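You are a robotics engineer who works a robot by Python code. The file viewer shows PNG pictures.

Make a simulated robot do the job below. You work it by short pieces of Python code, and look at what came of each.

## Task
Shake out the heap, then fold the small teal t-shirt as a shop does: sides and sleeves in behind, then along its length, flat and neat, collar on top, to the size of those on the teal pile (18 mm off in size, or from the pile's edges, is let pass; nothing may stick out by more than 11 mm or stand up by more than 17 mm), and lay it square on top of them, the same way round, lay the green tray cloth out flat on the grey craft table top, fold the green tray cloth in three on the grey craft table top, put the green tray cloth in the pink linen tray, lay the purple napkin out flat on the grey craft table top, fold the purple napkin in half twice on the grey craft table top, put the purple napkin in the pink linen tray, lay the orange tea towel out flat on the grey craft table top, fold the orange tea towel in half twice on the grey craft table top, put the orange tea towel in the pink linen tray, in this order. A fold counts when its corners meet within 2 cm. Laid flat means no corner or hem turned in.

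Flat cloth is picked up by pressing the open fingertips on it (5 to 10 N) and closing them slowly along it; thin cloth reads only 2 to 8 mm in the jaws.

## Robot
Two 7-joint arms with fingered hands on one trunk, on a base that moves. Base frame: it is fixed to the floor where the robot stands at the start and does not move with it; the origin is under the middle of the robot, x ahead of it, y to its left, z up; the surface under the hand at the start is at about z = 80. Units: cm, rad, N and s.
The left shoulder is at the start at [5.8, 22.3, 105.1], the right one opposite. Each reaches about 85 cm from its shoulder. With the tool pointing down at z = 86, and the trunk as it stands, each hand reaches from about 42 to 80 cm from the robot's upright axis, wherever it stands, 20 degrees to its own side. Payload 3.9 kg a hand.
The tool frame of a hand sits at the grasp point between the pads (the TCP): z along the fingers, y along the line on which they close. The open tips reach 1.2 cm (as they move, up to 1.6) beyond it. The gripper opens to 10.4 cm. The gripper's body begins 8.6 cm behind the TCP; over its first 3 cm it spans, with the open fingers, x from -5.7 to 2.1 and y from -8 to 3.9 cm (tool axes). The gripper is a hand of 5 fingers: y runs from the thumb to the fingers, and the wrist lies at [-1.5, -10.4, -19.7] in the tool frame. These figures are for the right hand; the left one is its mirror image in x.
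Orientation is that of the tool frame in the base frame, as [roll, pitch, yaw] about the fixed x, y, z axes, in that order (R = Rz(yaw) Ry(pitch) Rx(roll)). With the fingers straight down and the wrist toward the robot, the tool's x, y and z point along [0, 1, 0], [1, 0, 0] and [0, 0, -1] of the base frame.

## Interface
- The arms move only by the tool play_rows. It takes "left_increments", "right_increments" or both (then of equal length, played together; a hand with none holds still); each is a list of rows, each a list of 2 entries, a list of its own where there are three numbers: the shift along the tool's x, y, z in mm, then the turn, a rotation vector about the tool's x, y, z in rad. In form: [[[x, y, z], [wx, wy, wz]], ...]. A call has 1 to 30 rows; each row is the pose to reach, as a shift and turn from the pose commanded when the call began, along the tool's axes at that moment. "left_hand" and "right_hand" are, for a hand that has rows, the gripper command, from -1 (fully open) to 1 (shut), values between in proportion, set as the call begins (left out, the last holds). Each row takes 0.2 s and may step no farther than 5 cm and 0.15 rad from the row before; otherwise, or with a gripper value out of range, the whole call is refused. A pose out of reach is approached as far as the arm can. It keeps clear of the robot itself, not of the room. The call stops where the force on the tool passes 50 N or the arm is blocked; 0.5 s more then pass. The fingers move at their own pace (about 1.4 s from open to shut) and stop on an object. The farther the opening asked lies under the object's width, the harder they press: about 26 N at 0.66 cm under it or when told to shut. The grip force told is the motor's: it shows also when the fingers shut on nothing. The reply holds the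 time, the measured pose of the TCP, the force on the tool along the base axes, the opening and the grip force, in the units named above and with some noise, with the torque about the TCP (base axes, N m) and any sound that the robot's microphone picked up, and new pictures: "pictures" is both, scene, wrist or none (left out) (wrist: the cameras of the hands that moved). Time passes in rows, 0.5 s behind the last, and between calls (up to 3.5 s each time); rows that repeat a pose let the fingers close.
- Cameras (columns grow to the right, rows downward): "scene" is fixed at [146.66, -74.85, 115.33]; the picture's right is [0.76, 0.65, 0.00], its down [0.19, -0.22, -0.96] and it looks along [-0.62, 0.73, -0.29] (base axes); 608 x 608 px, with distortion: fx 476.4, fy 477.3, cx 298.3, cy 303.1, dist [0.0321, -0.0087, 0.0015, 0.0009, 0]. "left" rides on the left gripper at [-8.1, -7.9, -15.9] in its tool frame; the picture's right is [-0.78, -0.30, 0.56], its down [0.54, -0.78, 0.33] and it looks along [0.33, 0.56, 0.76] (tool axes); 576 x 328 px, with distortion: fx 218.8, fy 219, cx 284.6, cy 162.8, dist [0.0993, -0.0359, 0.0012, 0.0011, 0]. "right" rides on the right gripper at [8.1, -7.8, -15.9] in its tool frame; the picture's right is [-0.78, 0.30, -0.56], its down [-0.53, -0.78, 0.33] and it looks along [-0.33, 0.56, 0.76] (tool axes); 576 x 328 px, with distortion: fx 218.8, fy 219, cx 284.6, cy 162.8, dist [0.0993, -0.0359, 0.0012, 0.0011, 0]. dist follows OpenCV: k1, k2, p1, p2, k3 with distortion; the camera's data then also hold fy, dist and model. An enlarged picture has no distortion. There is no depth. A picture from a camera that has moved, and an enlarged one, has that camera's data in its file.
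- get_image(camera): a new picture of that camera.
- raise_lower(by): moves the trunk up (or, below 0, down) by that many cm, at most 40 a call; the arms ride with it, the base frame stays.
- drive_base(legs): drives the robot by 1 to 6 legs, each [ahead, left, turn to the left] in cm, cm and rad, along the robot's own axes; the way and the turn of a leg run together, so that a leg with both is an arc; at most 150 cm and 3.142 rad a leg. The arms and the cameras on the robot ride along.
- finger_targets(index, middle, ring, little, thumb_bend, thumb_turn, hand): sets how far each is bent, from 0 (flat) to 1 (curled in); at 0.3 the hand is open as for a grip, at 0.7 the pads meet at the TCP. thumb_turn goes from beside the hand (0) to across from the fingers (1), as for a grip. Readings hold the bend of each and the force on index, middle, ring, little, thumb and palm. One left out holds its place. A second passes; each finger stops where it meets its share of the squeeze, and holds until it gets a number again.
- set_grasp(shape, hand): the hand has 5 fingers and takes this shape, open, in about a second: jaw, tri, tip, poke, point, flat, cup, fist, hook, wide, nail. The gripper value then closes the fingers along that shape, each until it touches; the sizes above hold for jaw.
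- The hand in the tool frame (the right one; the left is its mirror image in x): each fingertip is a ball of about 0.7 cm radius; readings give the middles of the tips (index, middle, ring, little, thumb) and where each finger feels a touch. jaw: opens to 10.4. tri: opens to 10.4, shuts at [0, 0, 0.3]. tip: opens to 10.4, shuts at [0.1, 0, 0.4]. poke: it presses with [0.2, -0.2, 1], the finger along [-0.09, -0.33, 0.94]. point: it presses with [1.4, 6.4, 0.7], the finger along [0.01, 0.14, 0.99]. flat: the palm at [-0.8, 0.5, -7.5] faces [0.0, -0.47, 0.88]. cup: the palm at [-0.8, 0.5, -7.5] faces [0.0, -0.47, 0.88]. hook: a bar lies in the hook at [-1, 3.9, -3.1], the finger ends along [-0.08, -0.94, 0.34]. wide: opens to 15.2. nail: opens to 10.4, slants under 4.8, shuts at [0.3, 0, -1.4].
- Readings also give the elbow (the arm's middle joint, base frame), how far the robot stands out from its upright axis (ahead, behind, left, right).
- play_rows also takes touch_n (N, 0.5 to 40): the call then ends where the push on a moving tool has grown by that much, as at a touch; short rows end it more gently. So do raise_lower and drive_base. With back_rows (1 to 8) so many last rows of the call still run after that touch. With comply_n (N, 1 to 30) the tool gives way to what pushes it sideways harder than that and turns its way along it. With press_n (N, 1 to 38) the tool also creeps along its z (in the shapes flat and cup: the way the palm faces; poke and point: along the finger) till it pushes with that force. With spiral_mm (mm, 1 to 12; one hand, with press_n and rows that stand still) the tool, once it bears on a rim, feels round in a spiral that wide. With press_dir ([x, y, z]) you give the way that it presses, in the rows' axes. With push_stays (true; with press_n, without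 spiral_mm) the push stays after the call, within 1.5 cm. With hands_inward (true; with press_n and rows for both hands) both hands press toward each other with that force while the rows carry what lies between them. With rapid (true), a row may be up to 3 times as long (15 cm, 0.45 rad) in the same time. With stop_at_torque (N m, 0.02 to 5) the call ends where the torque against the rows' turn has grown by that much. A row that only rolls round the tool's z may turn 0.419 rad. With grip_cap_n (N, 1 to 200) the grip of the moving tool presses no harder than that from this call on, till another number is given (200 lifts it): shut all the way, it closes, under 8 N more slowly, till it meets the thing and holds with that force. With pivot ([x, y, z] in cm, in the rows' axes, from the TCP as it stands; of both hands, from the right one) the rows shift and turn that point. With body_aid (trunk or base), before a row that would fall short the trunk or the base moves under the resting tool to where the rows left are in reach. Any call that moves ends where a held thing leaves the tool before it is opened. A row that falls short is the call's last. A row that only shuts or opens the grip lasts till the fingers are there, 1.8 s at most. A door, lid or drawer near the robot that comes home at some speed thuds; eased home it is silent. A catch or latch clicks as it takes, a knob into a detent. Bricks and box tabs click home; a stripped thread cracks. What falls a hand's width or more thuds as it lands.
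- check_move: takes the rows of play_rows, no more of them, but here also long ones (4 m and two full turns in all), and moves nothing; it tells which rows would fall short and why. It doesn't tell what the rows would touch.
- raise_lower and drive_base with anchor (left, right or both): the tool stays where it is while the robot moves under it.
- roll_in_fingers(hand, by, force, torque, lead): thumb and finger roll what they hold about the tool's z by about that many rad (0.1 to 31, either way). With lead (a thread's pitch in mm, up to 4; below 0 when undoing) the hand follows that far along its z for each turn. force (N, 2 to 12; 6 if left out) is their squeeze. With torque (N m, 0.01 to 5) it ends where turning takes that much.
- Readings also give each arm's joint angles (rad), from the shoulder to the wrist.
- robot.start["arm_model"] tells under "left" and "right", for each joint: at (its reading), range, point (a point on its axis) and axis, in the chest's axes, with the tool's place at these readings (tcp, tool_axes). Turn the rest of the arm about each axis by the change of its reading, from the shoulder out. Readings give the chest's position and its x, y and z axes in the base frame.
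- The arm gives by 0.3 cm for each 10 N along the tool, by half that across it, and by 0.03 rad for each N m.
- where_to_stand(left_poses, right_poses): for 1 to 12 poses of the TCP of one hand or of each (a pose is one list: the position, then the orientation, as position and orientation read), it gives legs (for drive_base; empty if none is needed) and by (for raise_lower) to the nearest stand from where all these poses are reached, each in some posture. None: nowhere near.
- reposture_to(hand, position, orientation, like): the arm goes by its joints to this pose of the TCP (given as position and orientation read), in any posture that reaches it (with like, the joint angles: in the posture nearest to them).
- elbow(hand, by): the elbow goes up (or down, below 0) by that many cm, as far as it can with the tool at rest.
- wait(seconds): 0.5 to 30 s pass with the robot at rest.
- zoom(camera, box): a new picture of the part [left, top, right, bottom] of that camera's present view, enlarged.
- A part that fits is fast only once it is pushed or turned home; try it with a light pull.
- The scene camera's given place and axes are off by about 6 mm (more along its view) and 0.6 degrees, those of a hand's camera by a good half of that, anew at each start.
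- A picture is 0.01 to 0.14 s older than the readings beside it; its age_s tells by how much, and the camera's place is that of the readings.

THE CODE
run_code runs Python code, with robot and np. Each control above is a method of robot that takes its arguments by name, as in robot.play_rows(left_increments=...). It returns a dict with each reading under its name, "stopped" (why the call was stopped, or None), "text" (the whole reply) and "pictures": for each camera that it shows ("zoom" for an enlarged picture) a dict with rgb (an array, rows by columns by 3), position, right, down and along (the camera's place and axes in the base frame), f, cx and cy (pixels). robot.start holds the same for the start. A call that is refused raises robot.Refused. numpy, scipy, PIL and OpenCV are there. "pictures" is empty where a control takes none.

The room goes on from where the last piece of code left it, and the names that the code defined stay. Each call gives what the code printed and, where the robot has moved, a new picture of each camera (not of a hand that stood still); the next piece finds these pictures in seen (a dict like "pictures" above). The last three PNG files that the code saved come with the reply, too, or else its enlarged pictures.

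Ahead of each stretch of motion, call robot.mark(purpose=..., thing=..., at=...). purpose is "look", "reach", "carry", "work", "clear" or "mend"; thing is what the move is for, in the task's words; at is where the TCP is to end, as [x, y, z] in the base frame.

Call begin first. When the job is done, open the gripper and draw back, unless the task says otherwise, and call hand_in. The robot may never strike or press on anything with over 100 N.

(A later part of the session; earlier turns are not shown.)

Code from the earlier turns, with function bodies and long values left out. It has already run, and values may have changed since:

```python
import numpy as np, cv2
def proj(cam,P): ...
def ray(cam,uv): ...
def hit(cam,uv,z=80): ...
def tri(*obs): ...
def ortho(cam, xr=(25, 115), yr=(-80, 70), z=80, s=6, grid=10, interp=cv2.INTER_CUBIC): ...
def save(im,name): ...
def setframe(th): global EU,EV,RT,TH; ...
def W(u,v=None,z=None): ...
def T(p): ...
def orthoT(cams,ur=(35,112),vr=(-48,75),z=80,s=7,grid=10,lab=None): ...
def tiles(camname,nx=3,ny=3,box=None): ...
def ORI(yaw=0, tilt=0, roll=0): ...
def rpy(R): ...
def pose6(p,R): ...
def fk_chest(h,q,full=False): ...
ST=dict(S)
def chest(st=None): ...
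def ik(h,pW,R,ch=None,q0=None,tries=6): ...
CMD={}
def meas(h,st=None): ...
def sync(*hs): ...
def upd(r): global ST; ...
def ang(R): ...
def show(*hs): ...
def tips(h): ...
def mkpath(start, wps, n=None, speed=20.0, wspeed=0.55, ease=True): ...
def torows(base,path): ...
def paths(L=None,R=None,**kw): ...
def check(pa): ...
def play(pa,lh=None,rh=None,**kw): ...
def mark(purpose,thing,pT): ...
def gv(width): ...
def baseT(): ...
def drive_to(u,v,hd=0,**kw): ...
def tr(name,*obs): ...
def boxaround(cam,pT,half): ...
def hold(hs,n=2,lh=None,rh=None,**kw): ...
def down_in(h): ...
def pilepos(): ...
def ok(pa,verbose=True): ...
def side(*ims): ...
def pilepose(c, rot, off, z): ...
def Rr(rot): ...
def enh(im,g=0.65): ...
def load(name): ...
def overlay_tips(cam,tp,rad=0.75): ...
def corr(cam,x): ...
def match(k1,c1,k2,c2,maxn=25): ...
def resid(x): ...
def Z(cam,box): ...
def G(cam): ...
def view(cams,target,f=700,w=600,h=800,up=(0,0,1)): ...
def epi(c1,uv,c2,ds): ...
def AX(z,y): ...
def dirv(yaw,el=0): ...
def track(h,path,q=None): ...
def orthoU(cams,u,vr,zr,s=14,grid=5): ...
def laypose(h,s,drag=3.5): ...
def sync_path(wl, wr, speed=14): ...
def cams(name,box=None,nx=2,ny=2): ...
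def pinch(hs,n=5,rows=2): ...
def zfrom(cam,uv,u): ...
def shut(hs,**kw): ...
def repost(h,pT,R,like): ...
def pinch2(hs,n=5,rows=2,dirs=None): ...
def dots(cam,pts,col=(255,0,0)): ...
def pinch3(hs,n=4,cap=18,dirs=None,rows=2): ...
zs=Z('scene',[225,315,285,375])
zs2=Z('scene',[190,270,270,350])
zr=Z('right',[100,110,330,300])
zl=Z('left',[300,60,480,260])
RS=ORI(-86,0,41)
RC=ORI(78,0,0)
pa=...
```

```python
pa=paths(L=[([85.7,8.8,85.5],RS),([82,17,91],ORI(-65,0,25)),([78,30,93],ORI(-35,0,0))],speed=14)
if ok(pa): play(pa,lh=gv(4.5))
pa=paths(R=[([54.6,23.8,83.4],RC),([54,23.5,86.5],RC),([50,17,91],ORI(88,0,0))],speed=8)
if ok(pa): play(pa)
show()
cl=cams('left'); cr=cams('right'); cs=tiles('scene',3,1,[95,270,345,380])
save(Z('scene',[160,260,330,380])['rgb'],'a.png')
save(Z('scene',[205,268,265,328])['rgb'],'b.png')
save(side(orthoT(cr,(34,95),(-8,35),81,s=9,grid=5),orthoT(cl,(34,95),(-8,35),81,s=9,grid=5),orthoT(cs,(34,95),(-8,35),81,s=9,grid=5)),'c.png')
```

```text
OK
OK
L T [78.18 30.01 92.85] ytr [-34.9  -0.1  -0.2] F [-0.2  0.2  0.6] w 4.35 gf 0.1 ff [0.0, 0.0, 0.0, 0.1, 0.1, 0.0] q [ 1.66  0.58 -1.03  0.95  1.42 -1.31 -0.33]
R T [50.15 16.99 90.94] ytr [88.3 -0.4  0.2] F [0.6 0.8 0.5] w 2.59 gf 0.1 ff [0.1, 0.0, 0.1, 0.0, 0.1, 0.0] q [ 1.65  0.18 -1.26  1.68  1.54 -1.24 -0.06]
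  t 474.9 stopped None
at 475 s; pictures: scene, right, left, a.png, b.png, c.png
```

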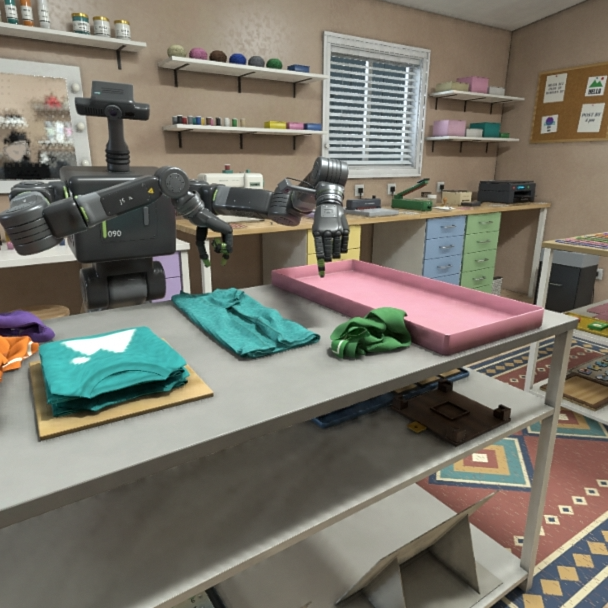

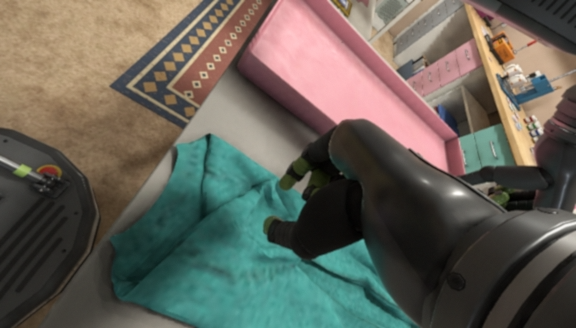

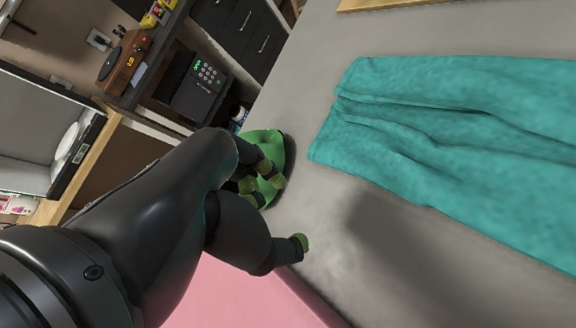

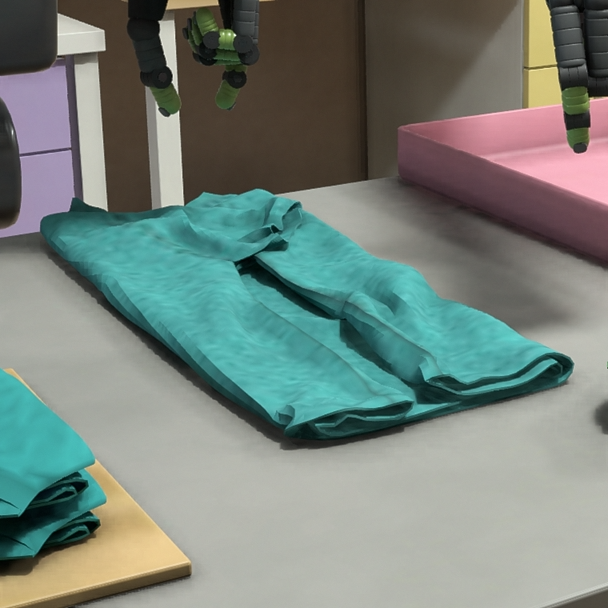

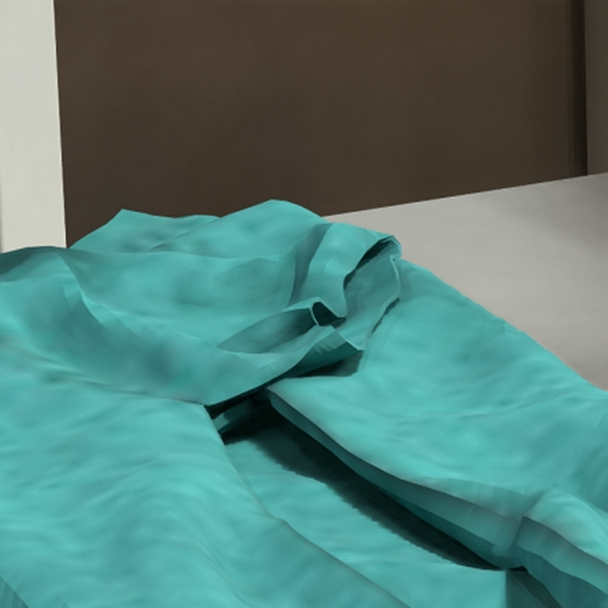

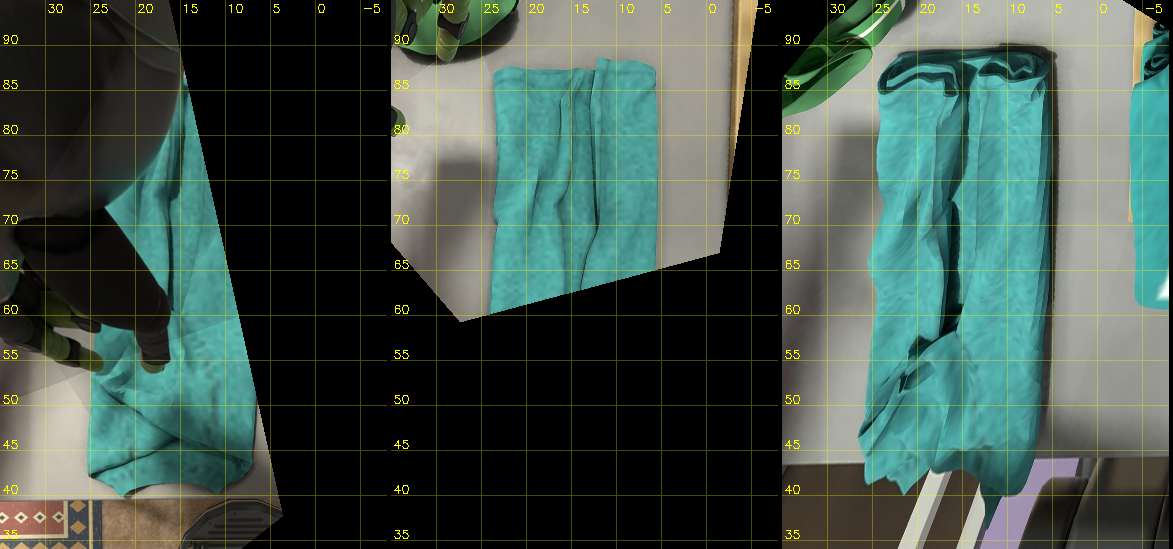

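```python
mark('work','small teal t-shirt, draw the collar end over the table edge',[42.3,16.1,81.8])
RD=ORI(90,0,0)
pa=paths(R=[([48.8,16.1,86],RD),([48.8,16.1,82.6],RD)],speed=9)
if ok(pa): play(pa,rh=gv(9.5))
for i in range(4):
    hold(['right'],2,press_n=3)
    if ST['right_wrist_force'][2]>1.5: break
show('right'); print(tips('right')[[0,4]])
z0=T(CMD['right'][0])[2]
pa=paths(R=[([42.4,16.1,z0],RD)],speed=5)
if ok(pa): play(pa,press_n=3)
show('right')
cl=cams('left'); cr=cams('right'); cs=tiles('scene',3,1,[95,270,345,380])
save(Z('scene',[150,260,330,380])['rgb'],'a.png')
save(side(orthoT(cr,(30,95),(-8,35),81,s=9,grid=5),orthoT(cl,(30,95),(-8,35),81,s=9,grid=5),orthoT(cs,(30,95),(-8,35),81,s=9,grid=5)),'c.png')
```

```text
OK
R T [49.01 16.24 81.64] ytr [90.  -0.4  0.2] F [-0.5  0.5  0.5] w 9.32 gf 0.1 ff [0.0, 0.0, 0.0, 0.1, 0.0, 0.0] q [ 1.49  0.23 -1.37  1.75  1.41 -1.11 -0.1 ]
  t 479.6 stopped None
[[49.06 21.64 81.19]
 [49.01 10.86 81.42]]
OK
R T [42.54 16.1  81.33] ytr [90.3  0.3 -0.2] F [ 1.2 -0.3  3.1] w 9.12 gf 0.0 ff [0.0, 0.0, 0.0, 0.1, 0.0, 0.0] q [ 1.46  0.25 -1.4   1.98  1.27 -1.12  0.12]
  t 481.7 stopped None
at 483 s; pictures: scene, right, a.png, c.png
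```

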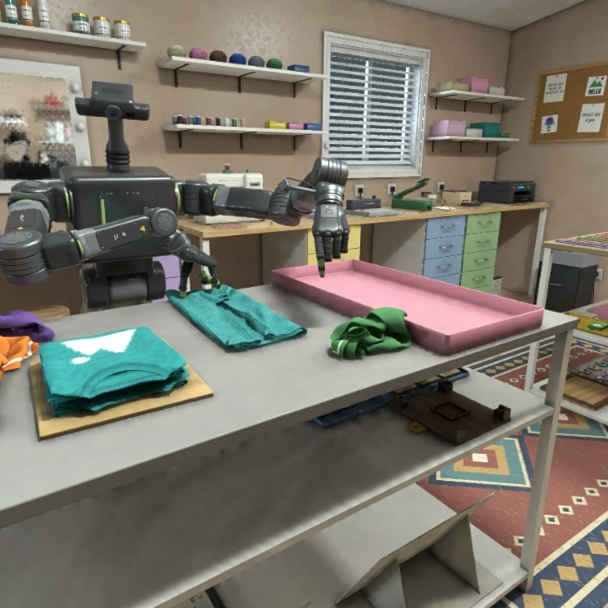

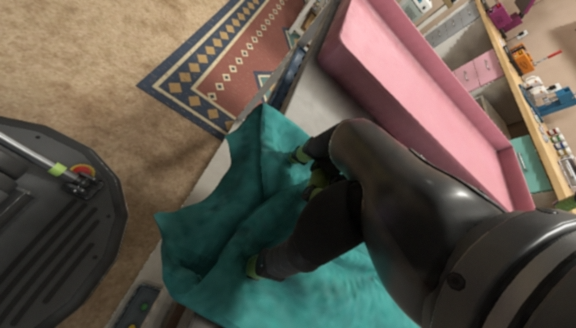

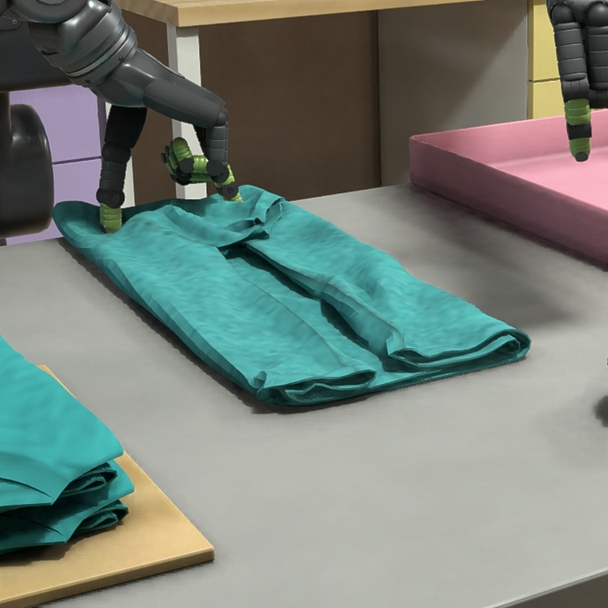

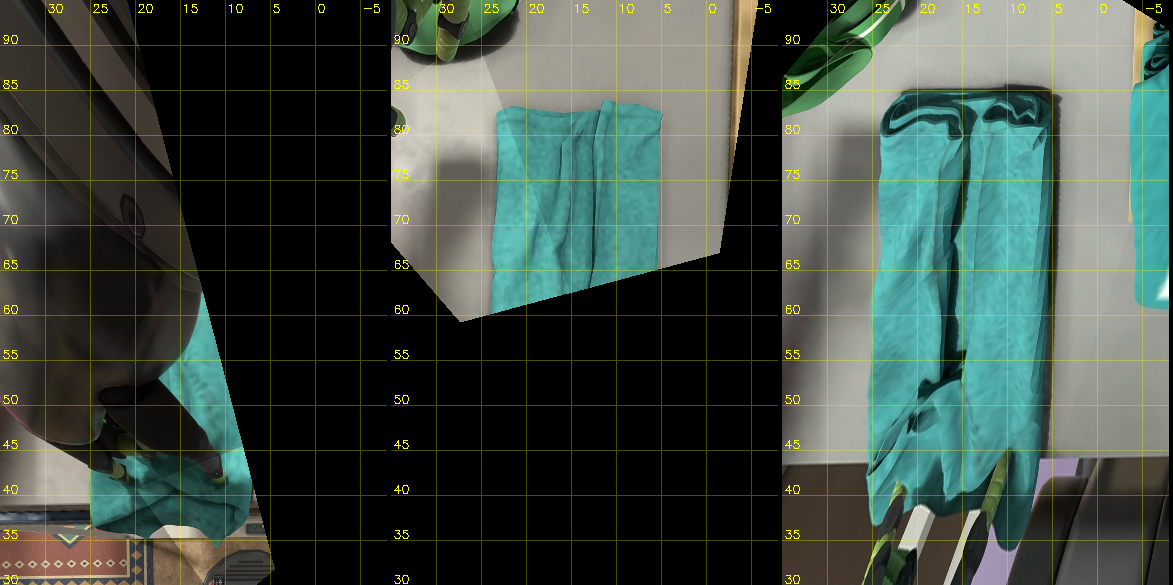

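```python
zr=Z('right',[70,200,260,328]); save(zr['rgb'],'a.png')
for z in (80,78,76,60,45,20):
    print(z,np.round(T(hit(cr[0],(143,297),z)),1),np.round(T(hit(cr[0],(122,322),z)),1))
print(T(cr[0]['position']))
```

```text
80 [36.4  7.1 80. ] [36.1  5.8 80. ]
78 [36.7  6.9 78. ] [36.4  5.6 78. ]
76 [36.9  6.8 76. ] [36.6  5.3 76. ]
60 [39.   5.9 60. ] [38.4  3.3 60. ]
45 [41.   5.1 45. ] [40.2  1.3 45. ]
20 [44.3  3.7 20. ] [43.1 -1.9 20. ]
[34.14  8.01 97.14]
at 483 s; pictures: a.png
```

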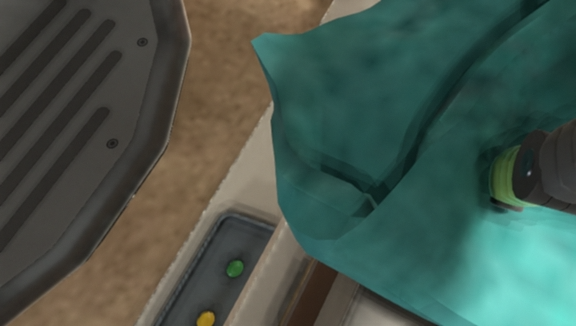

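```python
mark('reach','small teal t-shirt, hem corners',[81,14,81.6])
RLh=ORI(0,-3,-25); RRh=ORI(0,-3,25)
gL=np.array([81.0,20.0,81.7]); gR=np.array([81.5,8.3,81.7])
pa=sync_path([([78.5,29,92.5],ORI(-30,0,-3)),([80,25,90],ORI(-12,-2,-15)),(gL+[0,0,3],RLh)],[([43.5,15,87],RD),([64,7,90],ORI(45,0,10)),(gR+[0,0,3],RRh)],speed=18)
for h in pa: print(h,[(e,np.round(el).tolist()) for e,q,el in track(h,pa[h][::3])],track(h,pa[h])[-1][1])
if ok(pa): play(pa,lh=gv(4),rh=gv(4))
show()
tl=tips('left'); tr_=tips('right'); print(tl[[0,4]],tr_[[0,4]])
cl=cams('left'); cr=cams('right')
zs=Z('scene',[215,295,325,375])
save(dots(zs,[tl[0]-[0,0,3.5],tl[4]-[0,0,3.5],tr_[0]-[0,0,3.5],tr_[4]-[0,0,3.5]]),'a.png')
save(np.vstack([dots(cl[0],[tl[0]-[0,0,3.5],tl[4]-[0,0,3.5]]),dots(cr[0],[tr_[0]-[0,0,3.5],tr_[4]-[0,0,3.5]])]),'b.png')
save(side(orthoT(cr,(30,95),(-8,35),80.8,s=9,grid=5),orthoT(cl,(30,95),(-8,35),80.8,s=9,grid=5)),'c.png')
```

```text
left [(np.float64(0.0), [42.0, 43.0, 103.0]), (np.float64(0.0), [43.0, 42.0, 103.0]), (np.float64(0.0), [43.0, 41.0, 102.0]), (np.float64(0.0), [43.0, 41.0, 102.0]), (np.float64(0.0), [43.0, 40.0, 100.0]), (np.float64(0.0), [43.0, 40.0, 99.0]), (np.float64(0.0), [43.0, 40.0, 98.0])] [ 1.49  0.46 -1.05  0.97  1.25 -1.04  0.54]
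right [(np.float64(0.0), [46.0, -24.0, 97.0]), (np.float64(0.0), [45.0, -26.0, 99.0]), (np.float64(0.0), [45.0, -30.0, 100.0]), (np.float64(0.0), [45.0, -29.0, 101.0]), (np.float64(0.0), [46.0, -26.0, 101.0]), (np.float64(0.0), [46.0, -23.0, 100.0]), (np.float64(0.0), [47.0, -18.0, 100.0])] [ 1.59  0.06 -1.23  0.74  1.14 -0.96  0.82]
OK
L T [80.96 20.03 84.7 ] ytr [ -0.2  -3.3 -25. ] F [ 0.1 -0.2  0.1] w 3.92 gf 0.1 ff [0.0, 0.0, 0.1, 0.0, 0.0, 0.0] q [ 1.49  0.47 -1.05  0.98  1.26 -1.05  0.54]
R T [81.35  8.05 84.6 ] ytr [-0.  -3.  24.7] F [0.3 0.5 0.2] w 4.0 gf 0.0 ff [0.0, 0.0, 0.1, 0.1, 0.0, 0.0] q [ 1.57  0.08 -1.2   0.78  1.1  -0.98  0.84]
  t 487.4 stopped None
[[83.69 19.84 84.15]
 [78.21 19.98 84.62]] [[84.05  8.21 84.11]
 [78.57  8.18 84.47]]
at 487 s; pictures: scene, right, left, a.png, b.png, c.png
```

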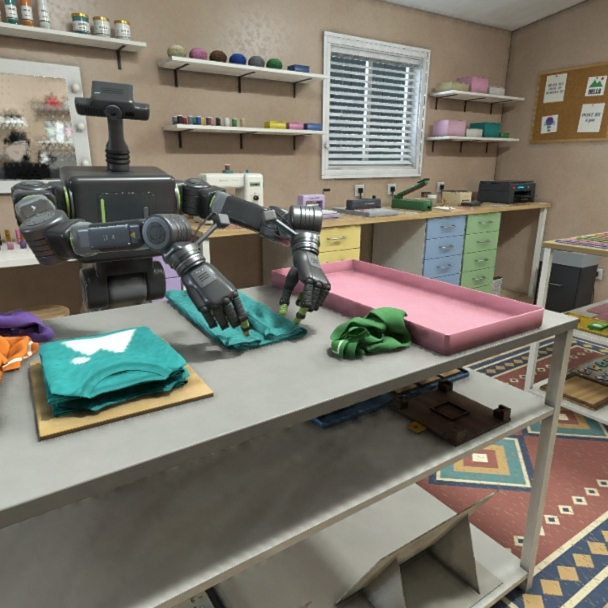

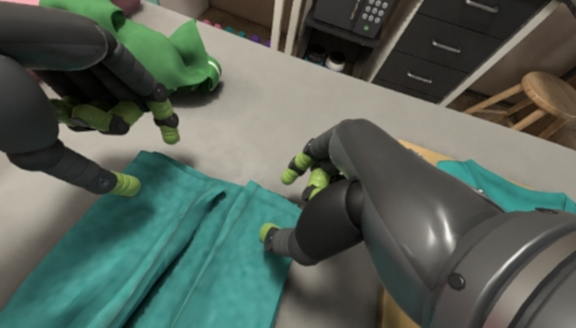

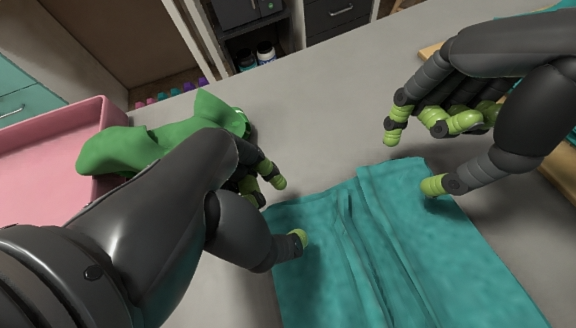

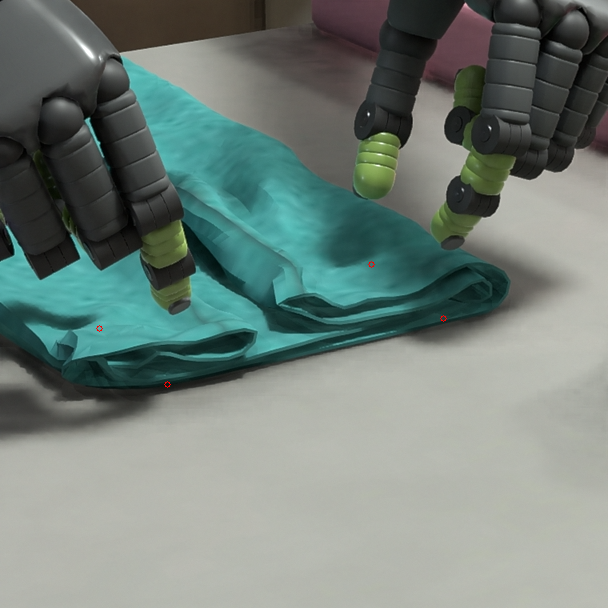

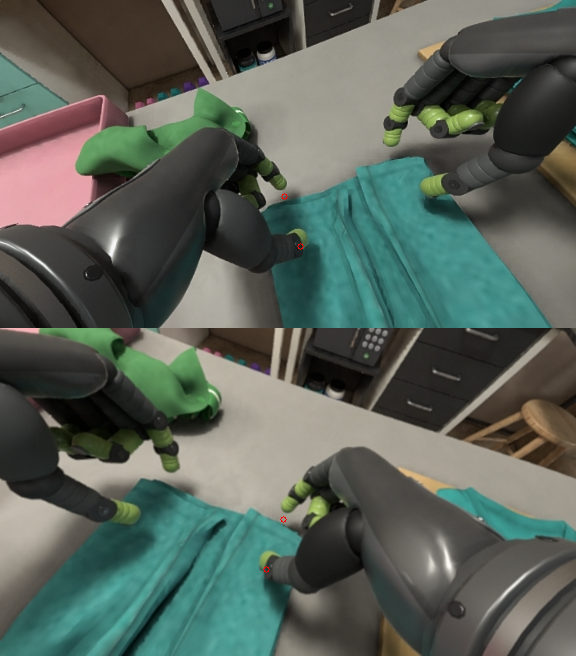

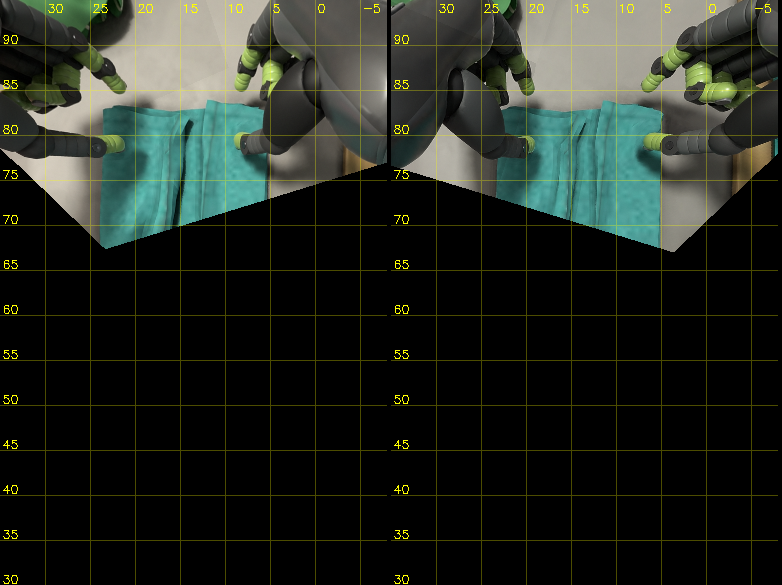

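```python
play(paths(L=[([81.1,20.1,81.6],RLh)],R=[([81.8,8.4,81.7],RRh)],speed=7))
pinch3(['left','right'],n=8,cap=22)
mark('work','small teal t-shirt, fold along its length',[39,15,83])
pL=T(CMD['left'][0]); pR=T(CMD['right'][0])
play(paths(L=[([80.5,pL[1],85.5],RLh)],R=[([81.1,pR[1],85.5],RRh)],speed=6))
show()
save(Z('scene',[215,295,325,375])['rgb'],'a.png')
save(np.vstack([Z('left',[230,110,500,300])['rgb'],Z('right',[76,110,346,300])['rgb']]),'b.png')
```

```text
L T [81.08 20.04 81.21] ytr [ -0.1  -3.1 -25. ] F [0.1 2.5 6.4] w 4.07 gf 0.1 ff [3.6, 0.0, 0.1, 0.0, 0.0, 0.0] q [ 1.43  0.45 -1.06  0.95  1.24 -0.99  0.52]
R T [81.68  8.55 81.22] ytr [ 0.1 -2.7 25. ] F [-0.4 -1.8  7.3] w 4.06 gf 0.0 ff [5.0, 0.0, 0.0, 0.0, 0.1, 0.0] q [ 1.54  0.04 -1.25  0.7   1.12 -0.9   0.81]
  t 489.5 stopped None
L T [81.15 19.82 81.26] ytr [ -0.1  -3.2 -25.3] F [0.2 0.5 5.7] w 0.39 gf 15.2 ff [0.0, 0.0, 0.0, 0.0, 0.1, 0.0] q [ 1.43  0.45 -1.05  0.94  1.25 -0.99  0.51]
R T [81.69  8.61 81.2 ] ytr [-0. -3. 25.] F [-2.  -1.   6.8] w 0.23 gf 22.6 ff [0.0, 0.1, 0.0, 0.1, 0.2, 0.0] q [ 1.54  0.04 -1.24  0.7   1.13 -0.9   0.81]
  t 492.2 stopped None
  off right [ 0.09  0.04 -0.57] 0.007
L T [80.59 19.81 85.02] ytr [ -0.   -3.3 -25. ] F [0.  0.  0.3] w 0.0 gf 22.2 ff [0.0, 0.1, 0.0, 0.0, 0.0, 0.1] q [ 1.48  0.48 -1.04  1.01  1.24 -1.07  0.57]
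R T [81.19  8.6  84.93] ytr [ 0.1 -3.3 24.7] F [0.4 0.6 0.6] w 0.0 gf 22.2 ff [0.0, 0.0, 0.1, 0.0, 0.1, 0.0] q [ 1.59  0.07 -1.23  0.79  1.12 -0.98  0.86]
  t 494.1 stopped None
at 495 s; pictures: scene, right, left, a.png, b.png
```

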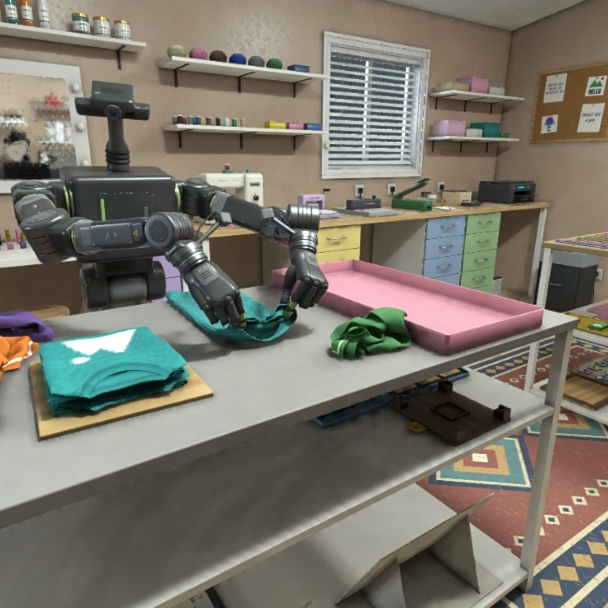

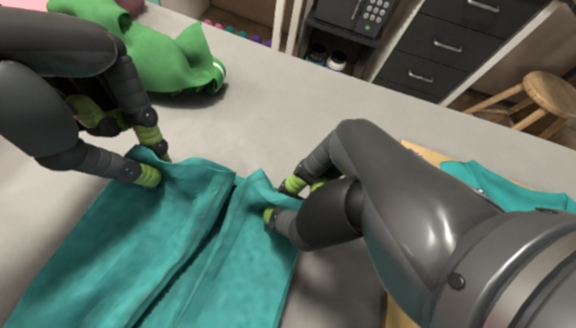

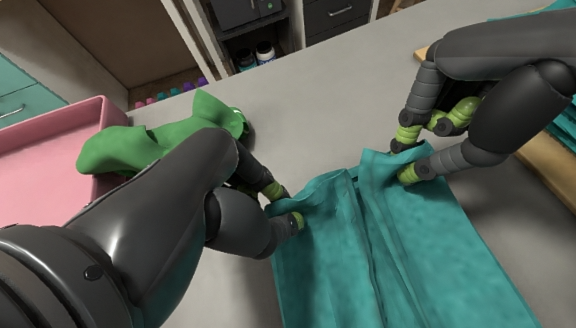

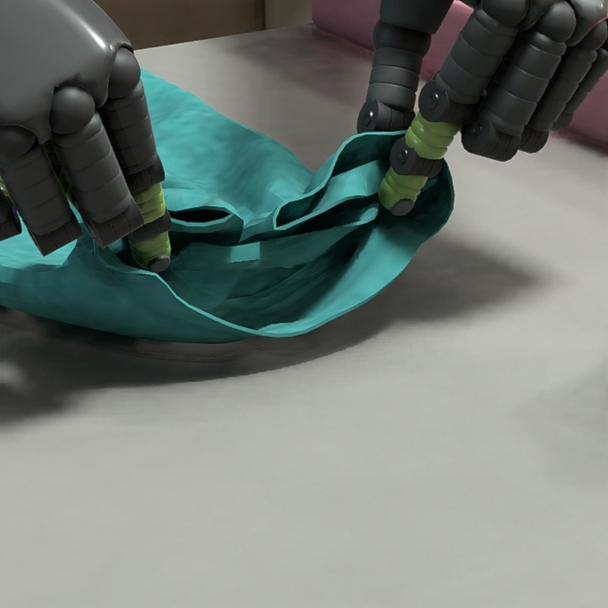

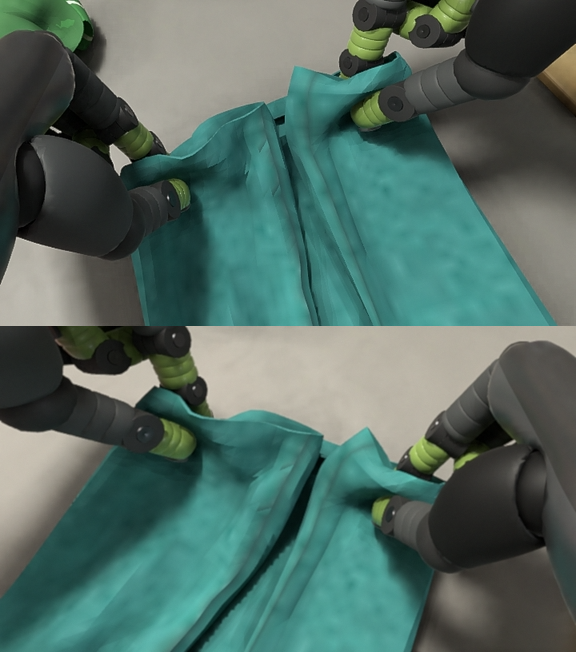

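```python
def simtrack(h,wps,shift=(0,0),start=None,q=None,speed=15,verbose=True,step=2):
    # wps in table frame as if the base had been moved by shift
    s=np.array([shift[0],shift[1],0.])
    st=start if start is not None else CMD[h]
    pa=mkpath(st,[(np.array(p,float)-s,R) for p,R in wps],speed=speed)
    t=track(h,pa,q)
    if verbose:
        for (p,R),(e,qq,el) in list(zip(pa,t))[::step]+[(pa[-1],t[-1])]: print(h[0],np.round(T(p)+s,1),np.round(ang(R)),e,qq,np.round(el+s))
    return pa[-1],t[-1][1]
print([ (j['range']) for j in robot.start['arm_model']['left']['joints']] if 'joints' in robot.start['arm_model']['left'] else robot.start['arm_model']['left'])
for h,v1,v2,ro in (('left',20.4,21.9,-25),('right',8.9,10.3,25)):
    st,q=simtrack(h,[([78,v1,91],ORI(0,0,ro)),([75,v1,95],ORI(0,8,ro))],step=4)
    st,q=simtrack(h,[([46,v2,91],ORI(0,40,ro)),([38.7,v2,83.3],ORI(0,70,ro)),([35,v2,81],ORI(0,80,ro)),([38.7,v2,80.3],ORI(0,80,ro)),([45,v2,95],ORI(0,45,ro)),([56,v2,110],ORI(0,15,ro))],shift=(-21,0),start=st,q=q,step=3)
```

```text
{'at': [1.80188, 0.56426, -0.77021, 1.64375, 1.06901, -2.01271, 0.76568], 'range': [[-1.15192, 2.96706], [-0.40143, 2.56563], [-2.56563, 2.56563], [0.03491, 2.51327], [-2.86234, 2.86234], [-2.00713, 2.00713], [-3.00197, 3.00197]], 'point': [[3.76, 15.38, 0.03], [3.76, 22.33, 0.03], [11.84, 27.59, 1.95], [31.09, 38.67, 8.0], [34.07, 33.6, 15.93], [36.86, 20.73, 31.73], [40.87, 20.73, 27.96]], 'axis': [[0.0, -1.0, 0.0002], [-0.2312, 0.0002, 0.9729], [-0.8221, -0.5348, -0.1953], [0.5344, -0.6067, -0.5885], [-0.1358, 0.6256, -0.7682], [-0.4743, -0.7218, -0.504], [-0.7282, -0.0001, 0.6854]], 'slides': [False, False, False, False, False, False, False], 'tcp': [50.49, 19.23, 14.06], 'tool_axes': [[-0.001, 1.0, -0.0009], [0.9856, 0.0011, 0.1691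], [0.1691, -0.0007, -0.9856]]}
l [79.9 20.1 87.2] [  0.  -2. -25.] 0.0 [ 1.49  0.51 -1.04  1.08  1.23 -1.09  0.6 ] [43. 41. 98.]
l [75.  20.4 95. ] [  0.   8. -25.] 0.0 [ 1.5   0.7  -0.99  1.51  1.13 -1.11  0.82] [39. 47. 99.]
l [75.  20.4 95. ] [  0.   8. -25.] 0.0 [ 1.5   0.7  -0.99  1.51  1.13 -1.11  0.82] [39. 47. 99.]
l [53.2 20.6 94.8] [ -0.  11. -25.] 0.0 [ 1.46  0.75 -0.98  1.59  1.08 -1.06  0.86] [17. 48. 99.]
l [50.2 21.4 93.6] [  0.  23. -25.] 0.0 [ 1.29  0.89 -0.95  1.85  0.83 -0.89  1.01] [13. 51. 96.]
l [46.6 21.9 91.4] [ -0.  37. -25.] 0.0 [ 0.97  0.99 -0.82  2.07  0.36 -0.69  1.23] [ 8. 53. 92.]
l [42.7 21.9 87.6] [  0.  54. -25.] 0.0 [ 0.4   0.85 -0.48  2.14 -0.3  -0.43  1.37] [-0. 50. 83.]
l [37.7 21.9 82.7] [ -0.  72. -25.] 0.0 [-0.03  0.29 -0.04  2.02 -0.61  0.25  1.09] [-12.  36.  74.]
l [39.6 21.9 80.6] [ -0.  77. -25.] 0.0 [ 0.02  0.19  0.    1.85 -0.59  0.44  0.97] [-10.  33.  73.]
l [42.8 21.9 88.3] [  0.  58. -25.] 0.0 [ 0.32  0.73 -0.35  2.13 -0.23 -0.35  1.17] [-2. 48. 80.]
l [46.  21.9 96.7] [  0.  42. -25.] 0.0 [ 0.9   0.91 -0.59  2.13  0.46 -0.79  1.04] [ 8. 52. 90.]
l [ 49.9  21.9 102.7] [ -0.  30. -25.] 0.0 [ 1.27  0.8  -0.66  1.89  0.84 -1.06  0.87] [15. 49. 95.]
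l [ 53.8  21.9 107.5] [ -0.  20. -25.] 0.0 [ 1.53  0.65 -0.7   1.55  1.01 -1.25  0.73] [ 20.  45. 100.]
l [ 56.   21.9 110. ] [  0.  15. -25.] 0.0 [ 1.66  0.55 -0.72  1.31  1.07 -1.33  0.64] [ 22.  43. 104.]
r [80.4  8.7 86.7] [ 0. -2. 25.] 0.0 [ 1.6   0.1  -1.23  0.86  1.1  -1.    0.9 ] [ 47. -19. 101.]
r [75.   8.9 95. ] [ 0.  8. 25.] 0.0 [ 1.65  0.28 -1.23  1.37  0.91 -1.12  1.22] [ 46. -25. 102.]
r [75.   8.9 95. ] [ 0.  8. 25.] 0.0 [ 1.65  0.28 -1.23  1.37  0.91 -1.12  1.22] [ 46. -25. 102.]
r [53.2  9.1 94.8] [ 0. 11. 25.] 0.0 [ 1.63  0.31 -1.24  1.46  0.82 -1.11  1.29] [ 25. -26. 102.]
r [50.2  9.8 93.6] [-0. 23. 25.] 0.0 [ 1.54  0.37 -1.29  1.71  0.48 -1.12  1.48] [ 24. -28.  99.]
r [46.6 10.3 91.4] [ 0. 37. 25.] 0.0 [ 1.39  0.4  -1.36  1.91  0.02 -1.16  1.64] [ 22. -29.  94.]
r [42.7 10.3 87.6] [ 0. 54. 25.] 0.0 [ 1.19  0.42 -1.5   1.97 -0.57 -1.18  1.8 ] [ 20. -30.  89.]
r [37.7 10.3 82.7] [-0. 72. 25.] 0.0 [ 1.03  0.4  -1.69  1.85 -1.2  -1.29  2.01] [ 16. -29.  84.]
r [39.6 10.3 80.6] [ 0. 77. 25.] 0.0 [ 1.03  0.37 -1.72  1.69 -1.31 -1.29  2.14] [ 17. -28.  84.]
r [42.8 10.3 88.3] [ 0. 58. 25.] 0.0 [ 1.23  0.42 -1.55  1.96 -0.65 -1.2   1.85] [ 20. -30.  90.]
r [46.  10.3 96.7] [ 0. 42. 25.] 0.0 [ 1.49  0.41 -1.36  1.97  0.05 -1.21  1.65] [ 23. -29.  97.]
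r [ 49.9  10.3 102.7] [ 0. 30. 25.] 0.0 [ 1.68  0.35 -1.24  1.73  0.51 -1.18  1.46] [ 25. -27. 103.]
r [ 53.8  10.3 107.5] [ 0. 20. 25.] 0.0 [ 1.81  0.24 -1.16  1.4   0.83 -1.18  1.23] [ 25. -24. 108.]
r [ 56.   10.3 110. ] [ 0. 15. 25.] 0.0 [ 1.88  0.15 -1.12  1.15  0.97 -1.2   1.07] [ 26. -21. 110.]
at 495 s; pictures: none, as the robot has not moved
```

```python
pa=sync_path([([78,20.2,91],ORI(0,1,-25)),([75.5,20.9,95],ORI(0,10,-25))],[([78.4,8.9,91],ORI(0,1,25)),([75.7,9.4,95],ORI(0,10,25))],speed=10)
if ok(pa): play(pa)
b=baseT(); drive_to(b[0]-20,b[1])
show()
save(Z('scene',[120,220,320,380])['rgb'],'a.png')
```

```text
OK
  off left [ 0.11 -0.07 -0.49] 0.008
base [-11.65   4.13  -0.06] None
L T [56.08 20.42 94.47] ytr [ -0.1   9.6 -24.7] F [ 0.1  0.4 -0.1] w 0.0 gf 21.5 ff [0.1, 0.0, 0.0, 0.0, 0.1, 0.0] q [ 1.49  0.72 -1.    1.51  1.11 -1.07  0.82]
R T [56.11  9.02 94.92] ytr [-0.6  9.8 25. ] F [ 0.9 -0.3  0.2] w 0.0 gf 22.0 ff [0.0, 0.0, 0.0, 0.0, 0.0, 0.0] q [ 1.66  0.27 -1.25  1.36  0.87 -1.1   1.25]
  t 502.7 stopped None
at 503 s; pictures: scene, right, left, a.png
```

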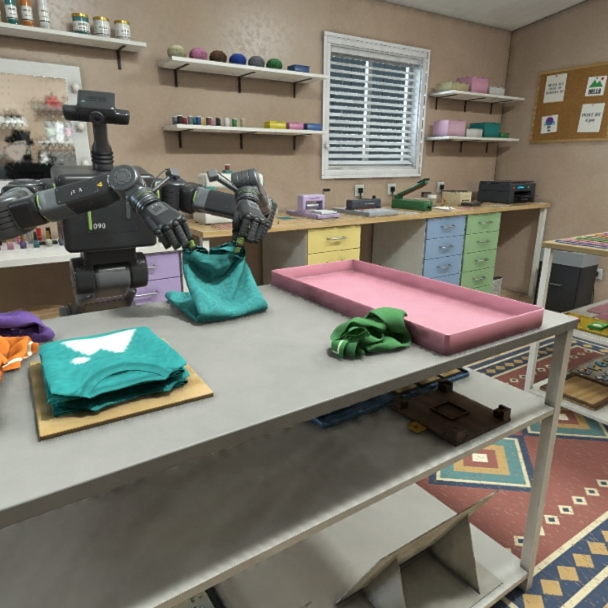

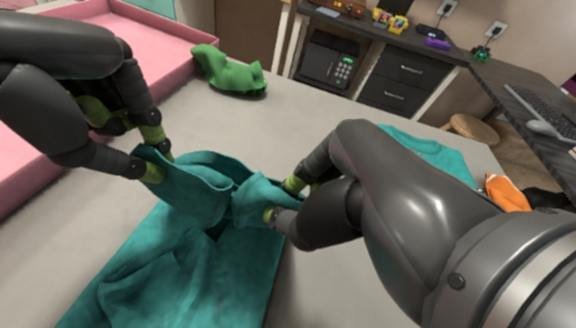

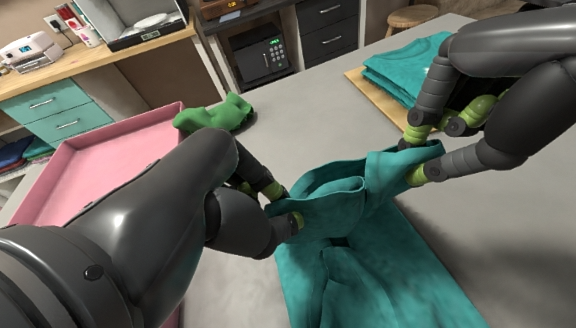

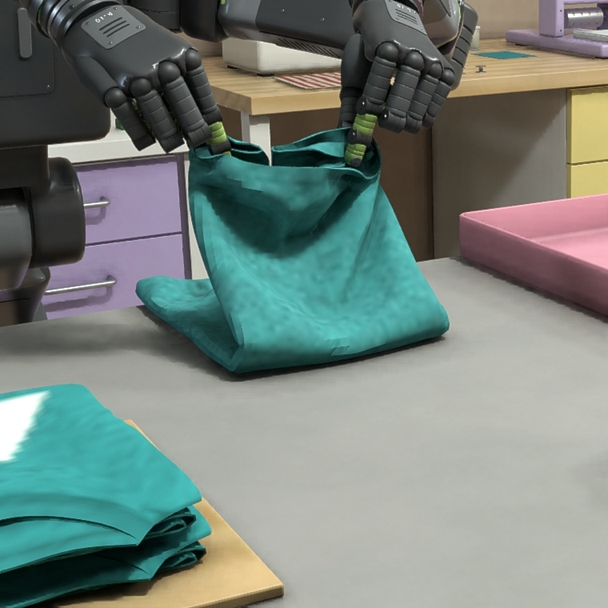

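```python
pa=sync_path([([48,21.6,91.5],ORI(0,36,-25)),([41,22.2,85.5],ORI(0,60,-25))],[([48,9.4,91.5],ORI(0,36,25)),([41,9.9,85.5],ORI(0,60,25))],speed=10)
if ok(pa): play(pa)
show()
cl=cams('left'); cr=cams('right'); cs=tiles('scene',2,1,[140,260,300,345])
save(Z('scene',[140,240,290,345])['rgb'],'a.png')
save(side(orthoT(cr,(28,70),(-2,35),81,s=10,grid=5),orthoT(cl,(28,70),(-2,35),81,s=10,grid=5),orthoT(cs,(28,70),(-2,35),81.5,s=10,grid=5)),'c.png')
```

```text
OK
L T [40.56 22.21 85.53] ytr [ -0.1  60.  -25.2] F [ 0.   0.2 -0.1] w 0.0 gf 21.6 ff [0.1, 0.0, 0.1, 0.1, 0.1, 0.0] q [ 0.16  0.79 -0.35  2.17 -0.76 -0.3   1.66]
R T [40.96  9.72 85.49] ytr [-0. 60. 25.] F [-0.6  0.1 -0.4] w 0.0 gf 21.9 ff [0.0, 0.0, 0.0, 0.0, 0.0, 0.0] q [ 1.14  0.43 -1.61  2.   -0.8  -1.25  1.87]
  t 506.3 stopped None
at 507 s; pictures: scene, right, left, a.png, c.png
```

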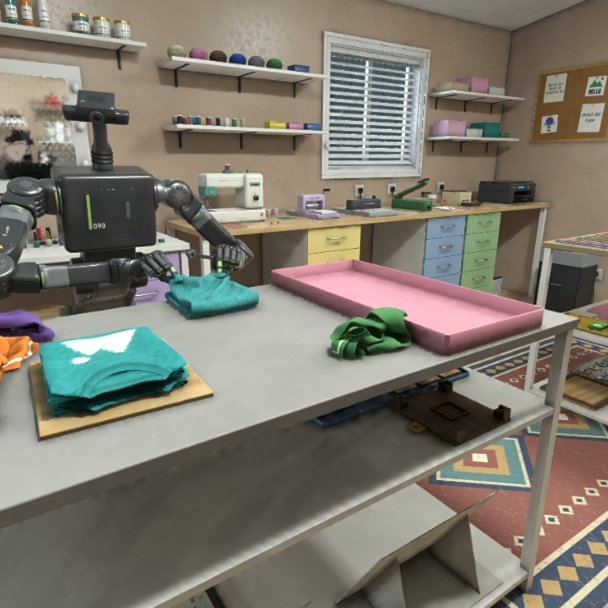

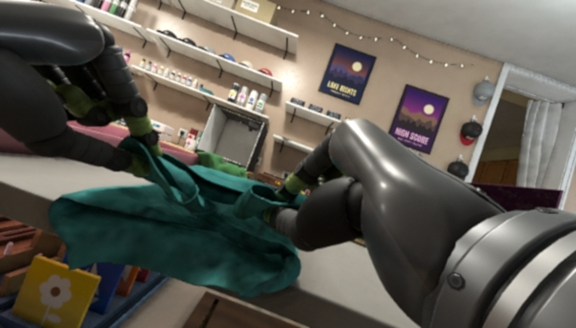

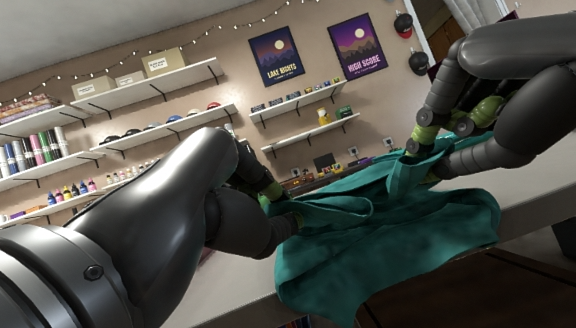

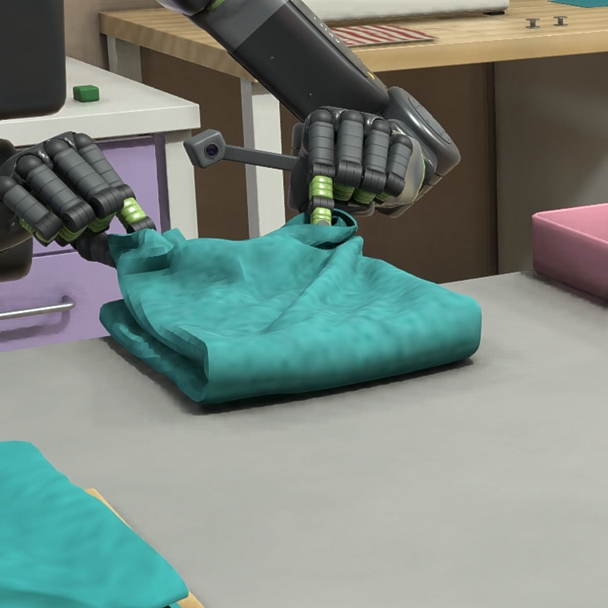

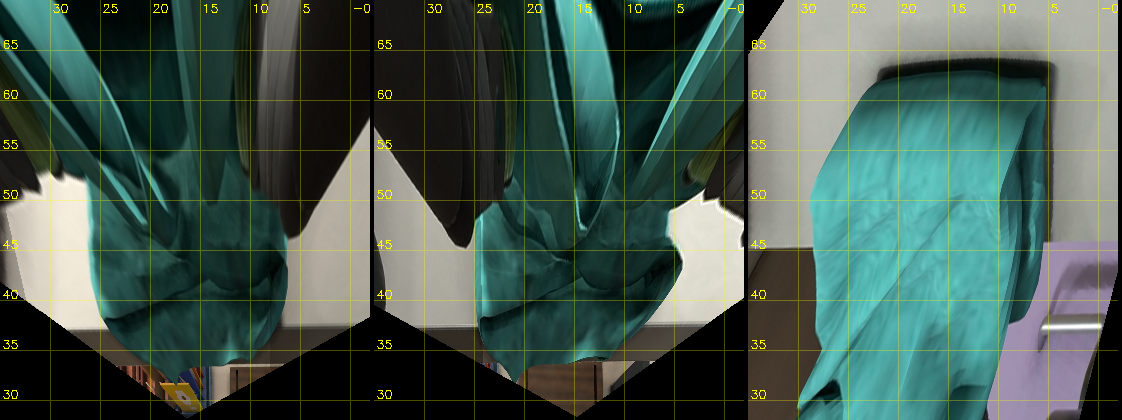

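```python
zl=Z('left',[260,130,520,328]); zr=Z('right',[40,120,320,310]); zs=Z('scene',[155,255,265,325])
save(zl['rgb'],'a.png'); save(zr['rgb'],'b.png'); save(zs['rgb'],'c.png')
print(T(zl['position']),T(zr['position']))
```

```text
[21.19 21.41 88.1 ] [21.49 10.33 87.61]
at 507 s; pictures: a.png, b.png, c.png
```

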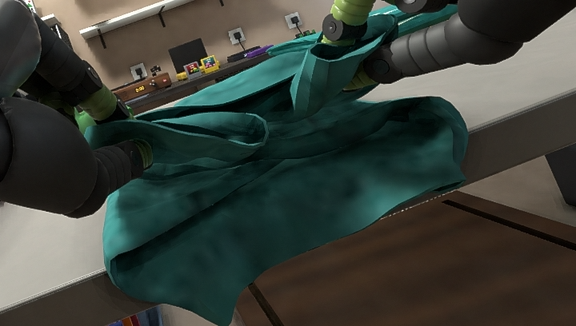

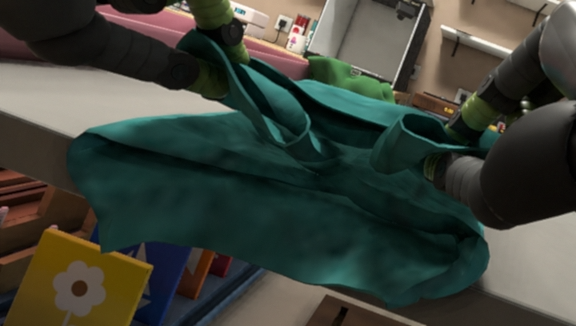

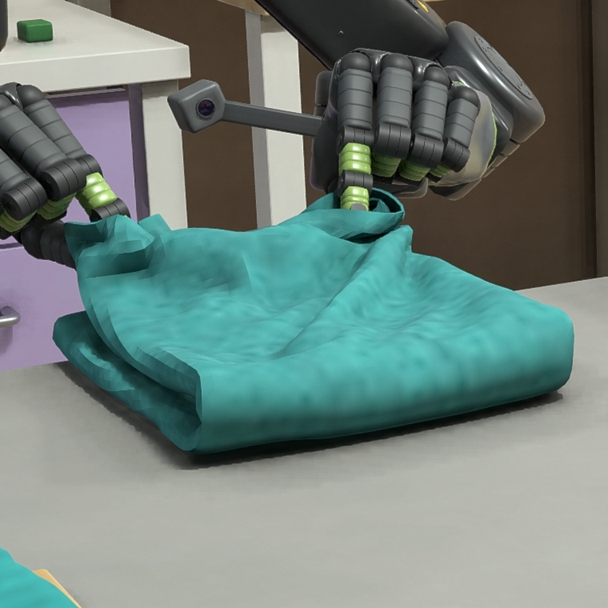

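```python
tr('L neck',(zl,(226,326)),(zr,(103,252)))
tr('R neck',(zl,(463,184)),(zr,(392,308)))
tr('L shoulder',(zl,(108,262)),(zr,(80,138)))
tr('R shoulder',(zl,(438,100)),(zr,(470,238)))
tr('R shoulder b',(zl,(458,112)),(zr,(482,238)),(zs,(55,325)))
tr('L flap inner corner',(zl,(268,133)),(zr,(322,155)))
for nm,uv,z in (('fold R mid',(200,415),82),('fold L mid',(573,350),82),('fold R bottom',(198,458),80.2),('fold L bottom',(560,393),80.3)):
    print(nm,np.round(T(hit(zs,uv,z)),1))
for nm,uv,v in (('R top',(200,368),6.2),('L top',(565,310),24.3),('R mid',(200,415),5.8),('L mid',(573,350),24.3)):
    o,d=ray(zs,uv); o=T(o); d=T(d); print(nm,np.round(o+d*(v-o[1])/d[1],1))
```

```text
L neck [36.35 20.78 77.88] [0.02 0.02]
R neck [36.35 10.03 79.69] [0.01 0.01]
L shoulder [37.82 24.53 80.92] [0.14 0.14]
R shoulder [38.64  7.87 82.32] [0. 0.]
R shoulder b [39.32  7.01 81.67] [0.44 0.64 0.24]
L flap inner corner [39.77 15.45 83.21] [0.09 0.09]
fold R mid [58.6  7.  82. ]
fold L mid [58.  25.1 82. ]
fold R bottom [58.8  6.7 80.2]
fold L bottom [58.8 24.  80.3]
R top [61.2  6.2 84.8]
L top [58.9 24.3 84.2]
R mid [62.   5.8 83.1]
L mid [59.6 24.3 82.5]
at 507 s; pictures: none, as the robot has not moved
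```

```python
RLe=ORI(0,68,-25); RRe=ORI(0,68,25)
pa=sync_path([([39.5,22.1,83.4],RLe)],[([39.7,9.6,83.5],RRe)],speed=5)
if ok(pa): play(pa)
show()
mark('clear','small teal t-shirt, hem',[33,16,84])
hold(['left','right'],1,lh=gv(2.0),rh=gv(2.0))
pa=sync_path([([36,22.3,83.5],RLe),([32.5,22.3,84],RLe)],[([36,9.5,83.6],RRe),([32.5,9.5,84],RRe)],speed=6)
if ok(pa): play(pa)
show()
zl=Z('left',[240,110,520,328]); zr=Z('right',[40,110,320,328]); zs=Z('scene',[155,255,265,325])
save(np.vstack([zl['rgb'],zr['rgb']]),'a.png'); save(zs['rgb'],'c.png')
```

```text
OK
L T [39.33 22.05 83.39] ytr [ -0.3  67.9 -24.9] F [0.2 0.1 0.2] w 0.0 gf 21.8 ff [0.0, 0.0, 0.0, 0.0, 0.0, 0.0] q [-0.02  0.34 -0.04  2.08 -1.11  0.15  1.66]
R T [39.66  9.53 83.46] ytr [ 0.  68.1 25. ] F [-0.5  0.5  0.8] w 0.0 gf 22.1 ff [0.1, 0.0, 0.0, 0.1, 0.0, 0.0] q [ 1.07  0.43 -1.67  1.92 -1.06 -1.26  1.97]
  t 508.0 stopped None
OK
L T [32.48 22.35 84.01] ytr [ -0.3  68.  -25. ] F [ 0.6  0.5 -0.2] w 2.14 gf 0.1 ff [0.0, 0.1, 0.1, 0.0, 0.0, 0.0] q [-0.26  0.29  0.06  2.26 -1.07  0.22  1.6 ]
R T [32.4   9.35 84.03] ytr [ 0.  68.1 25. ] F [-0.4 -0.4  0.3] w 2.12 gf 0.1 ff [0.1, 0.0, 0.1, 0.0, 0.0, 0.0] q [ 1.    0.43 -1.74  2.1  -1.13 -1.41  1.83]
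  t 511.9 stopped None
at 512 s; pictures: scene, right, left, a.png, c.png
```

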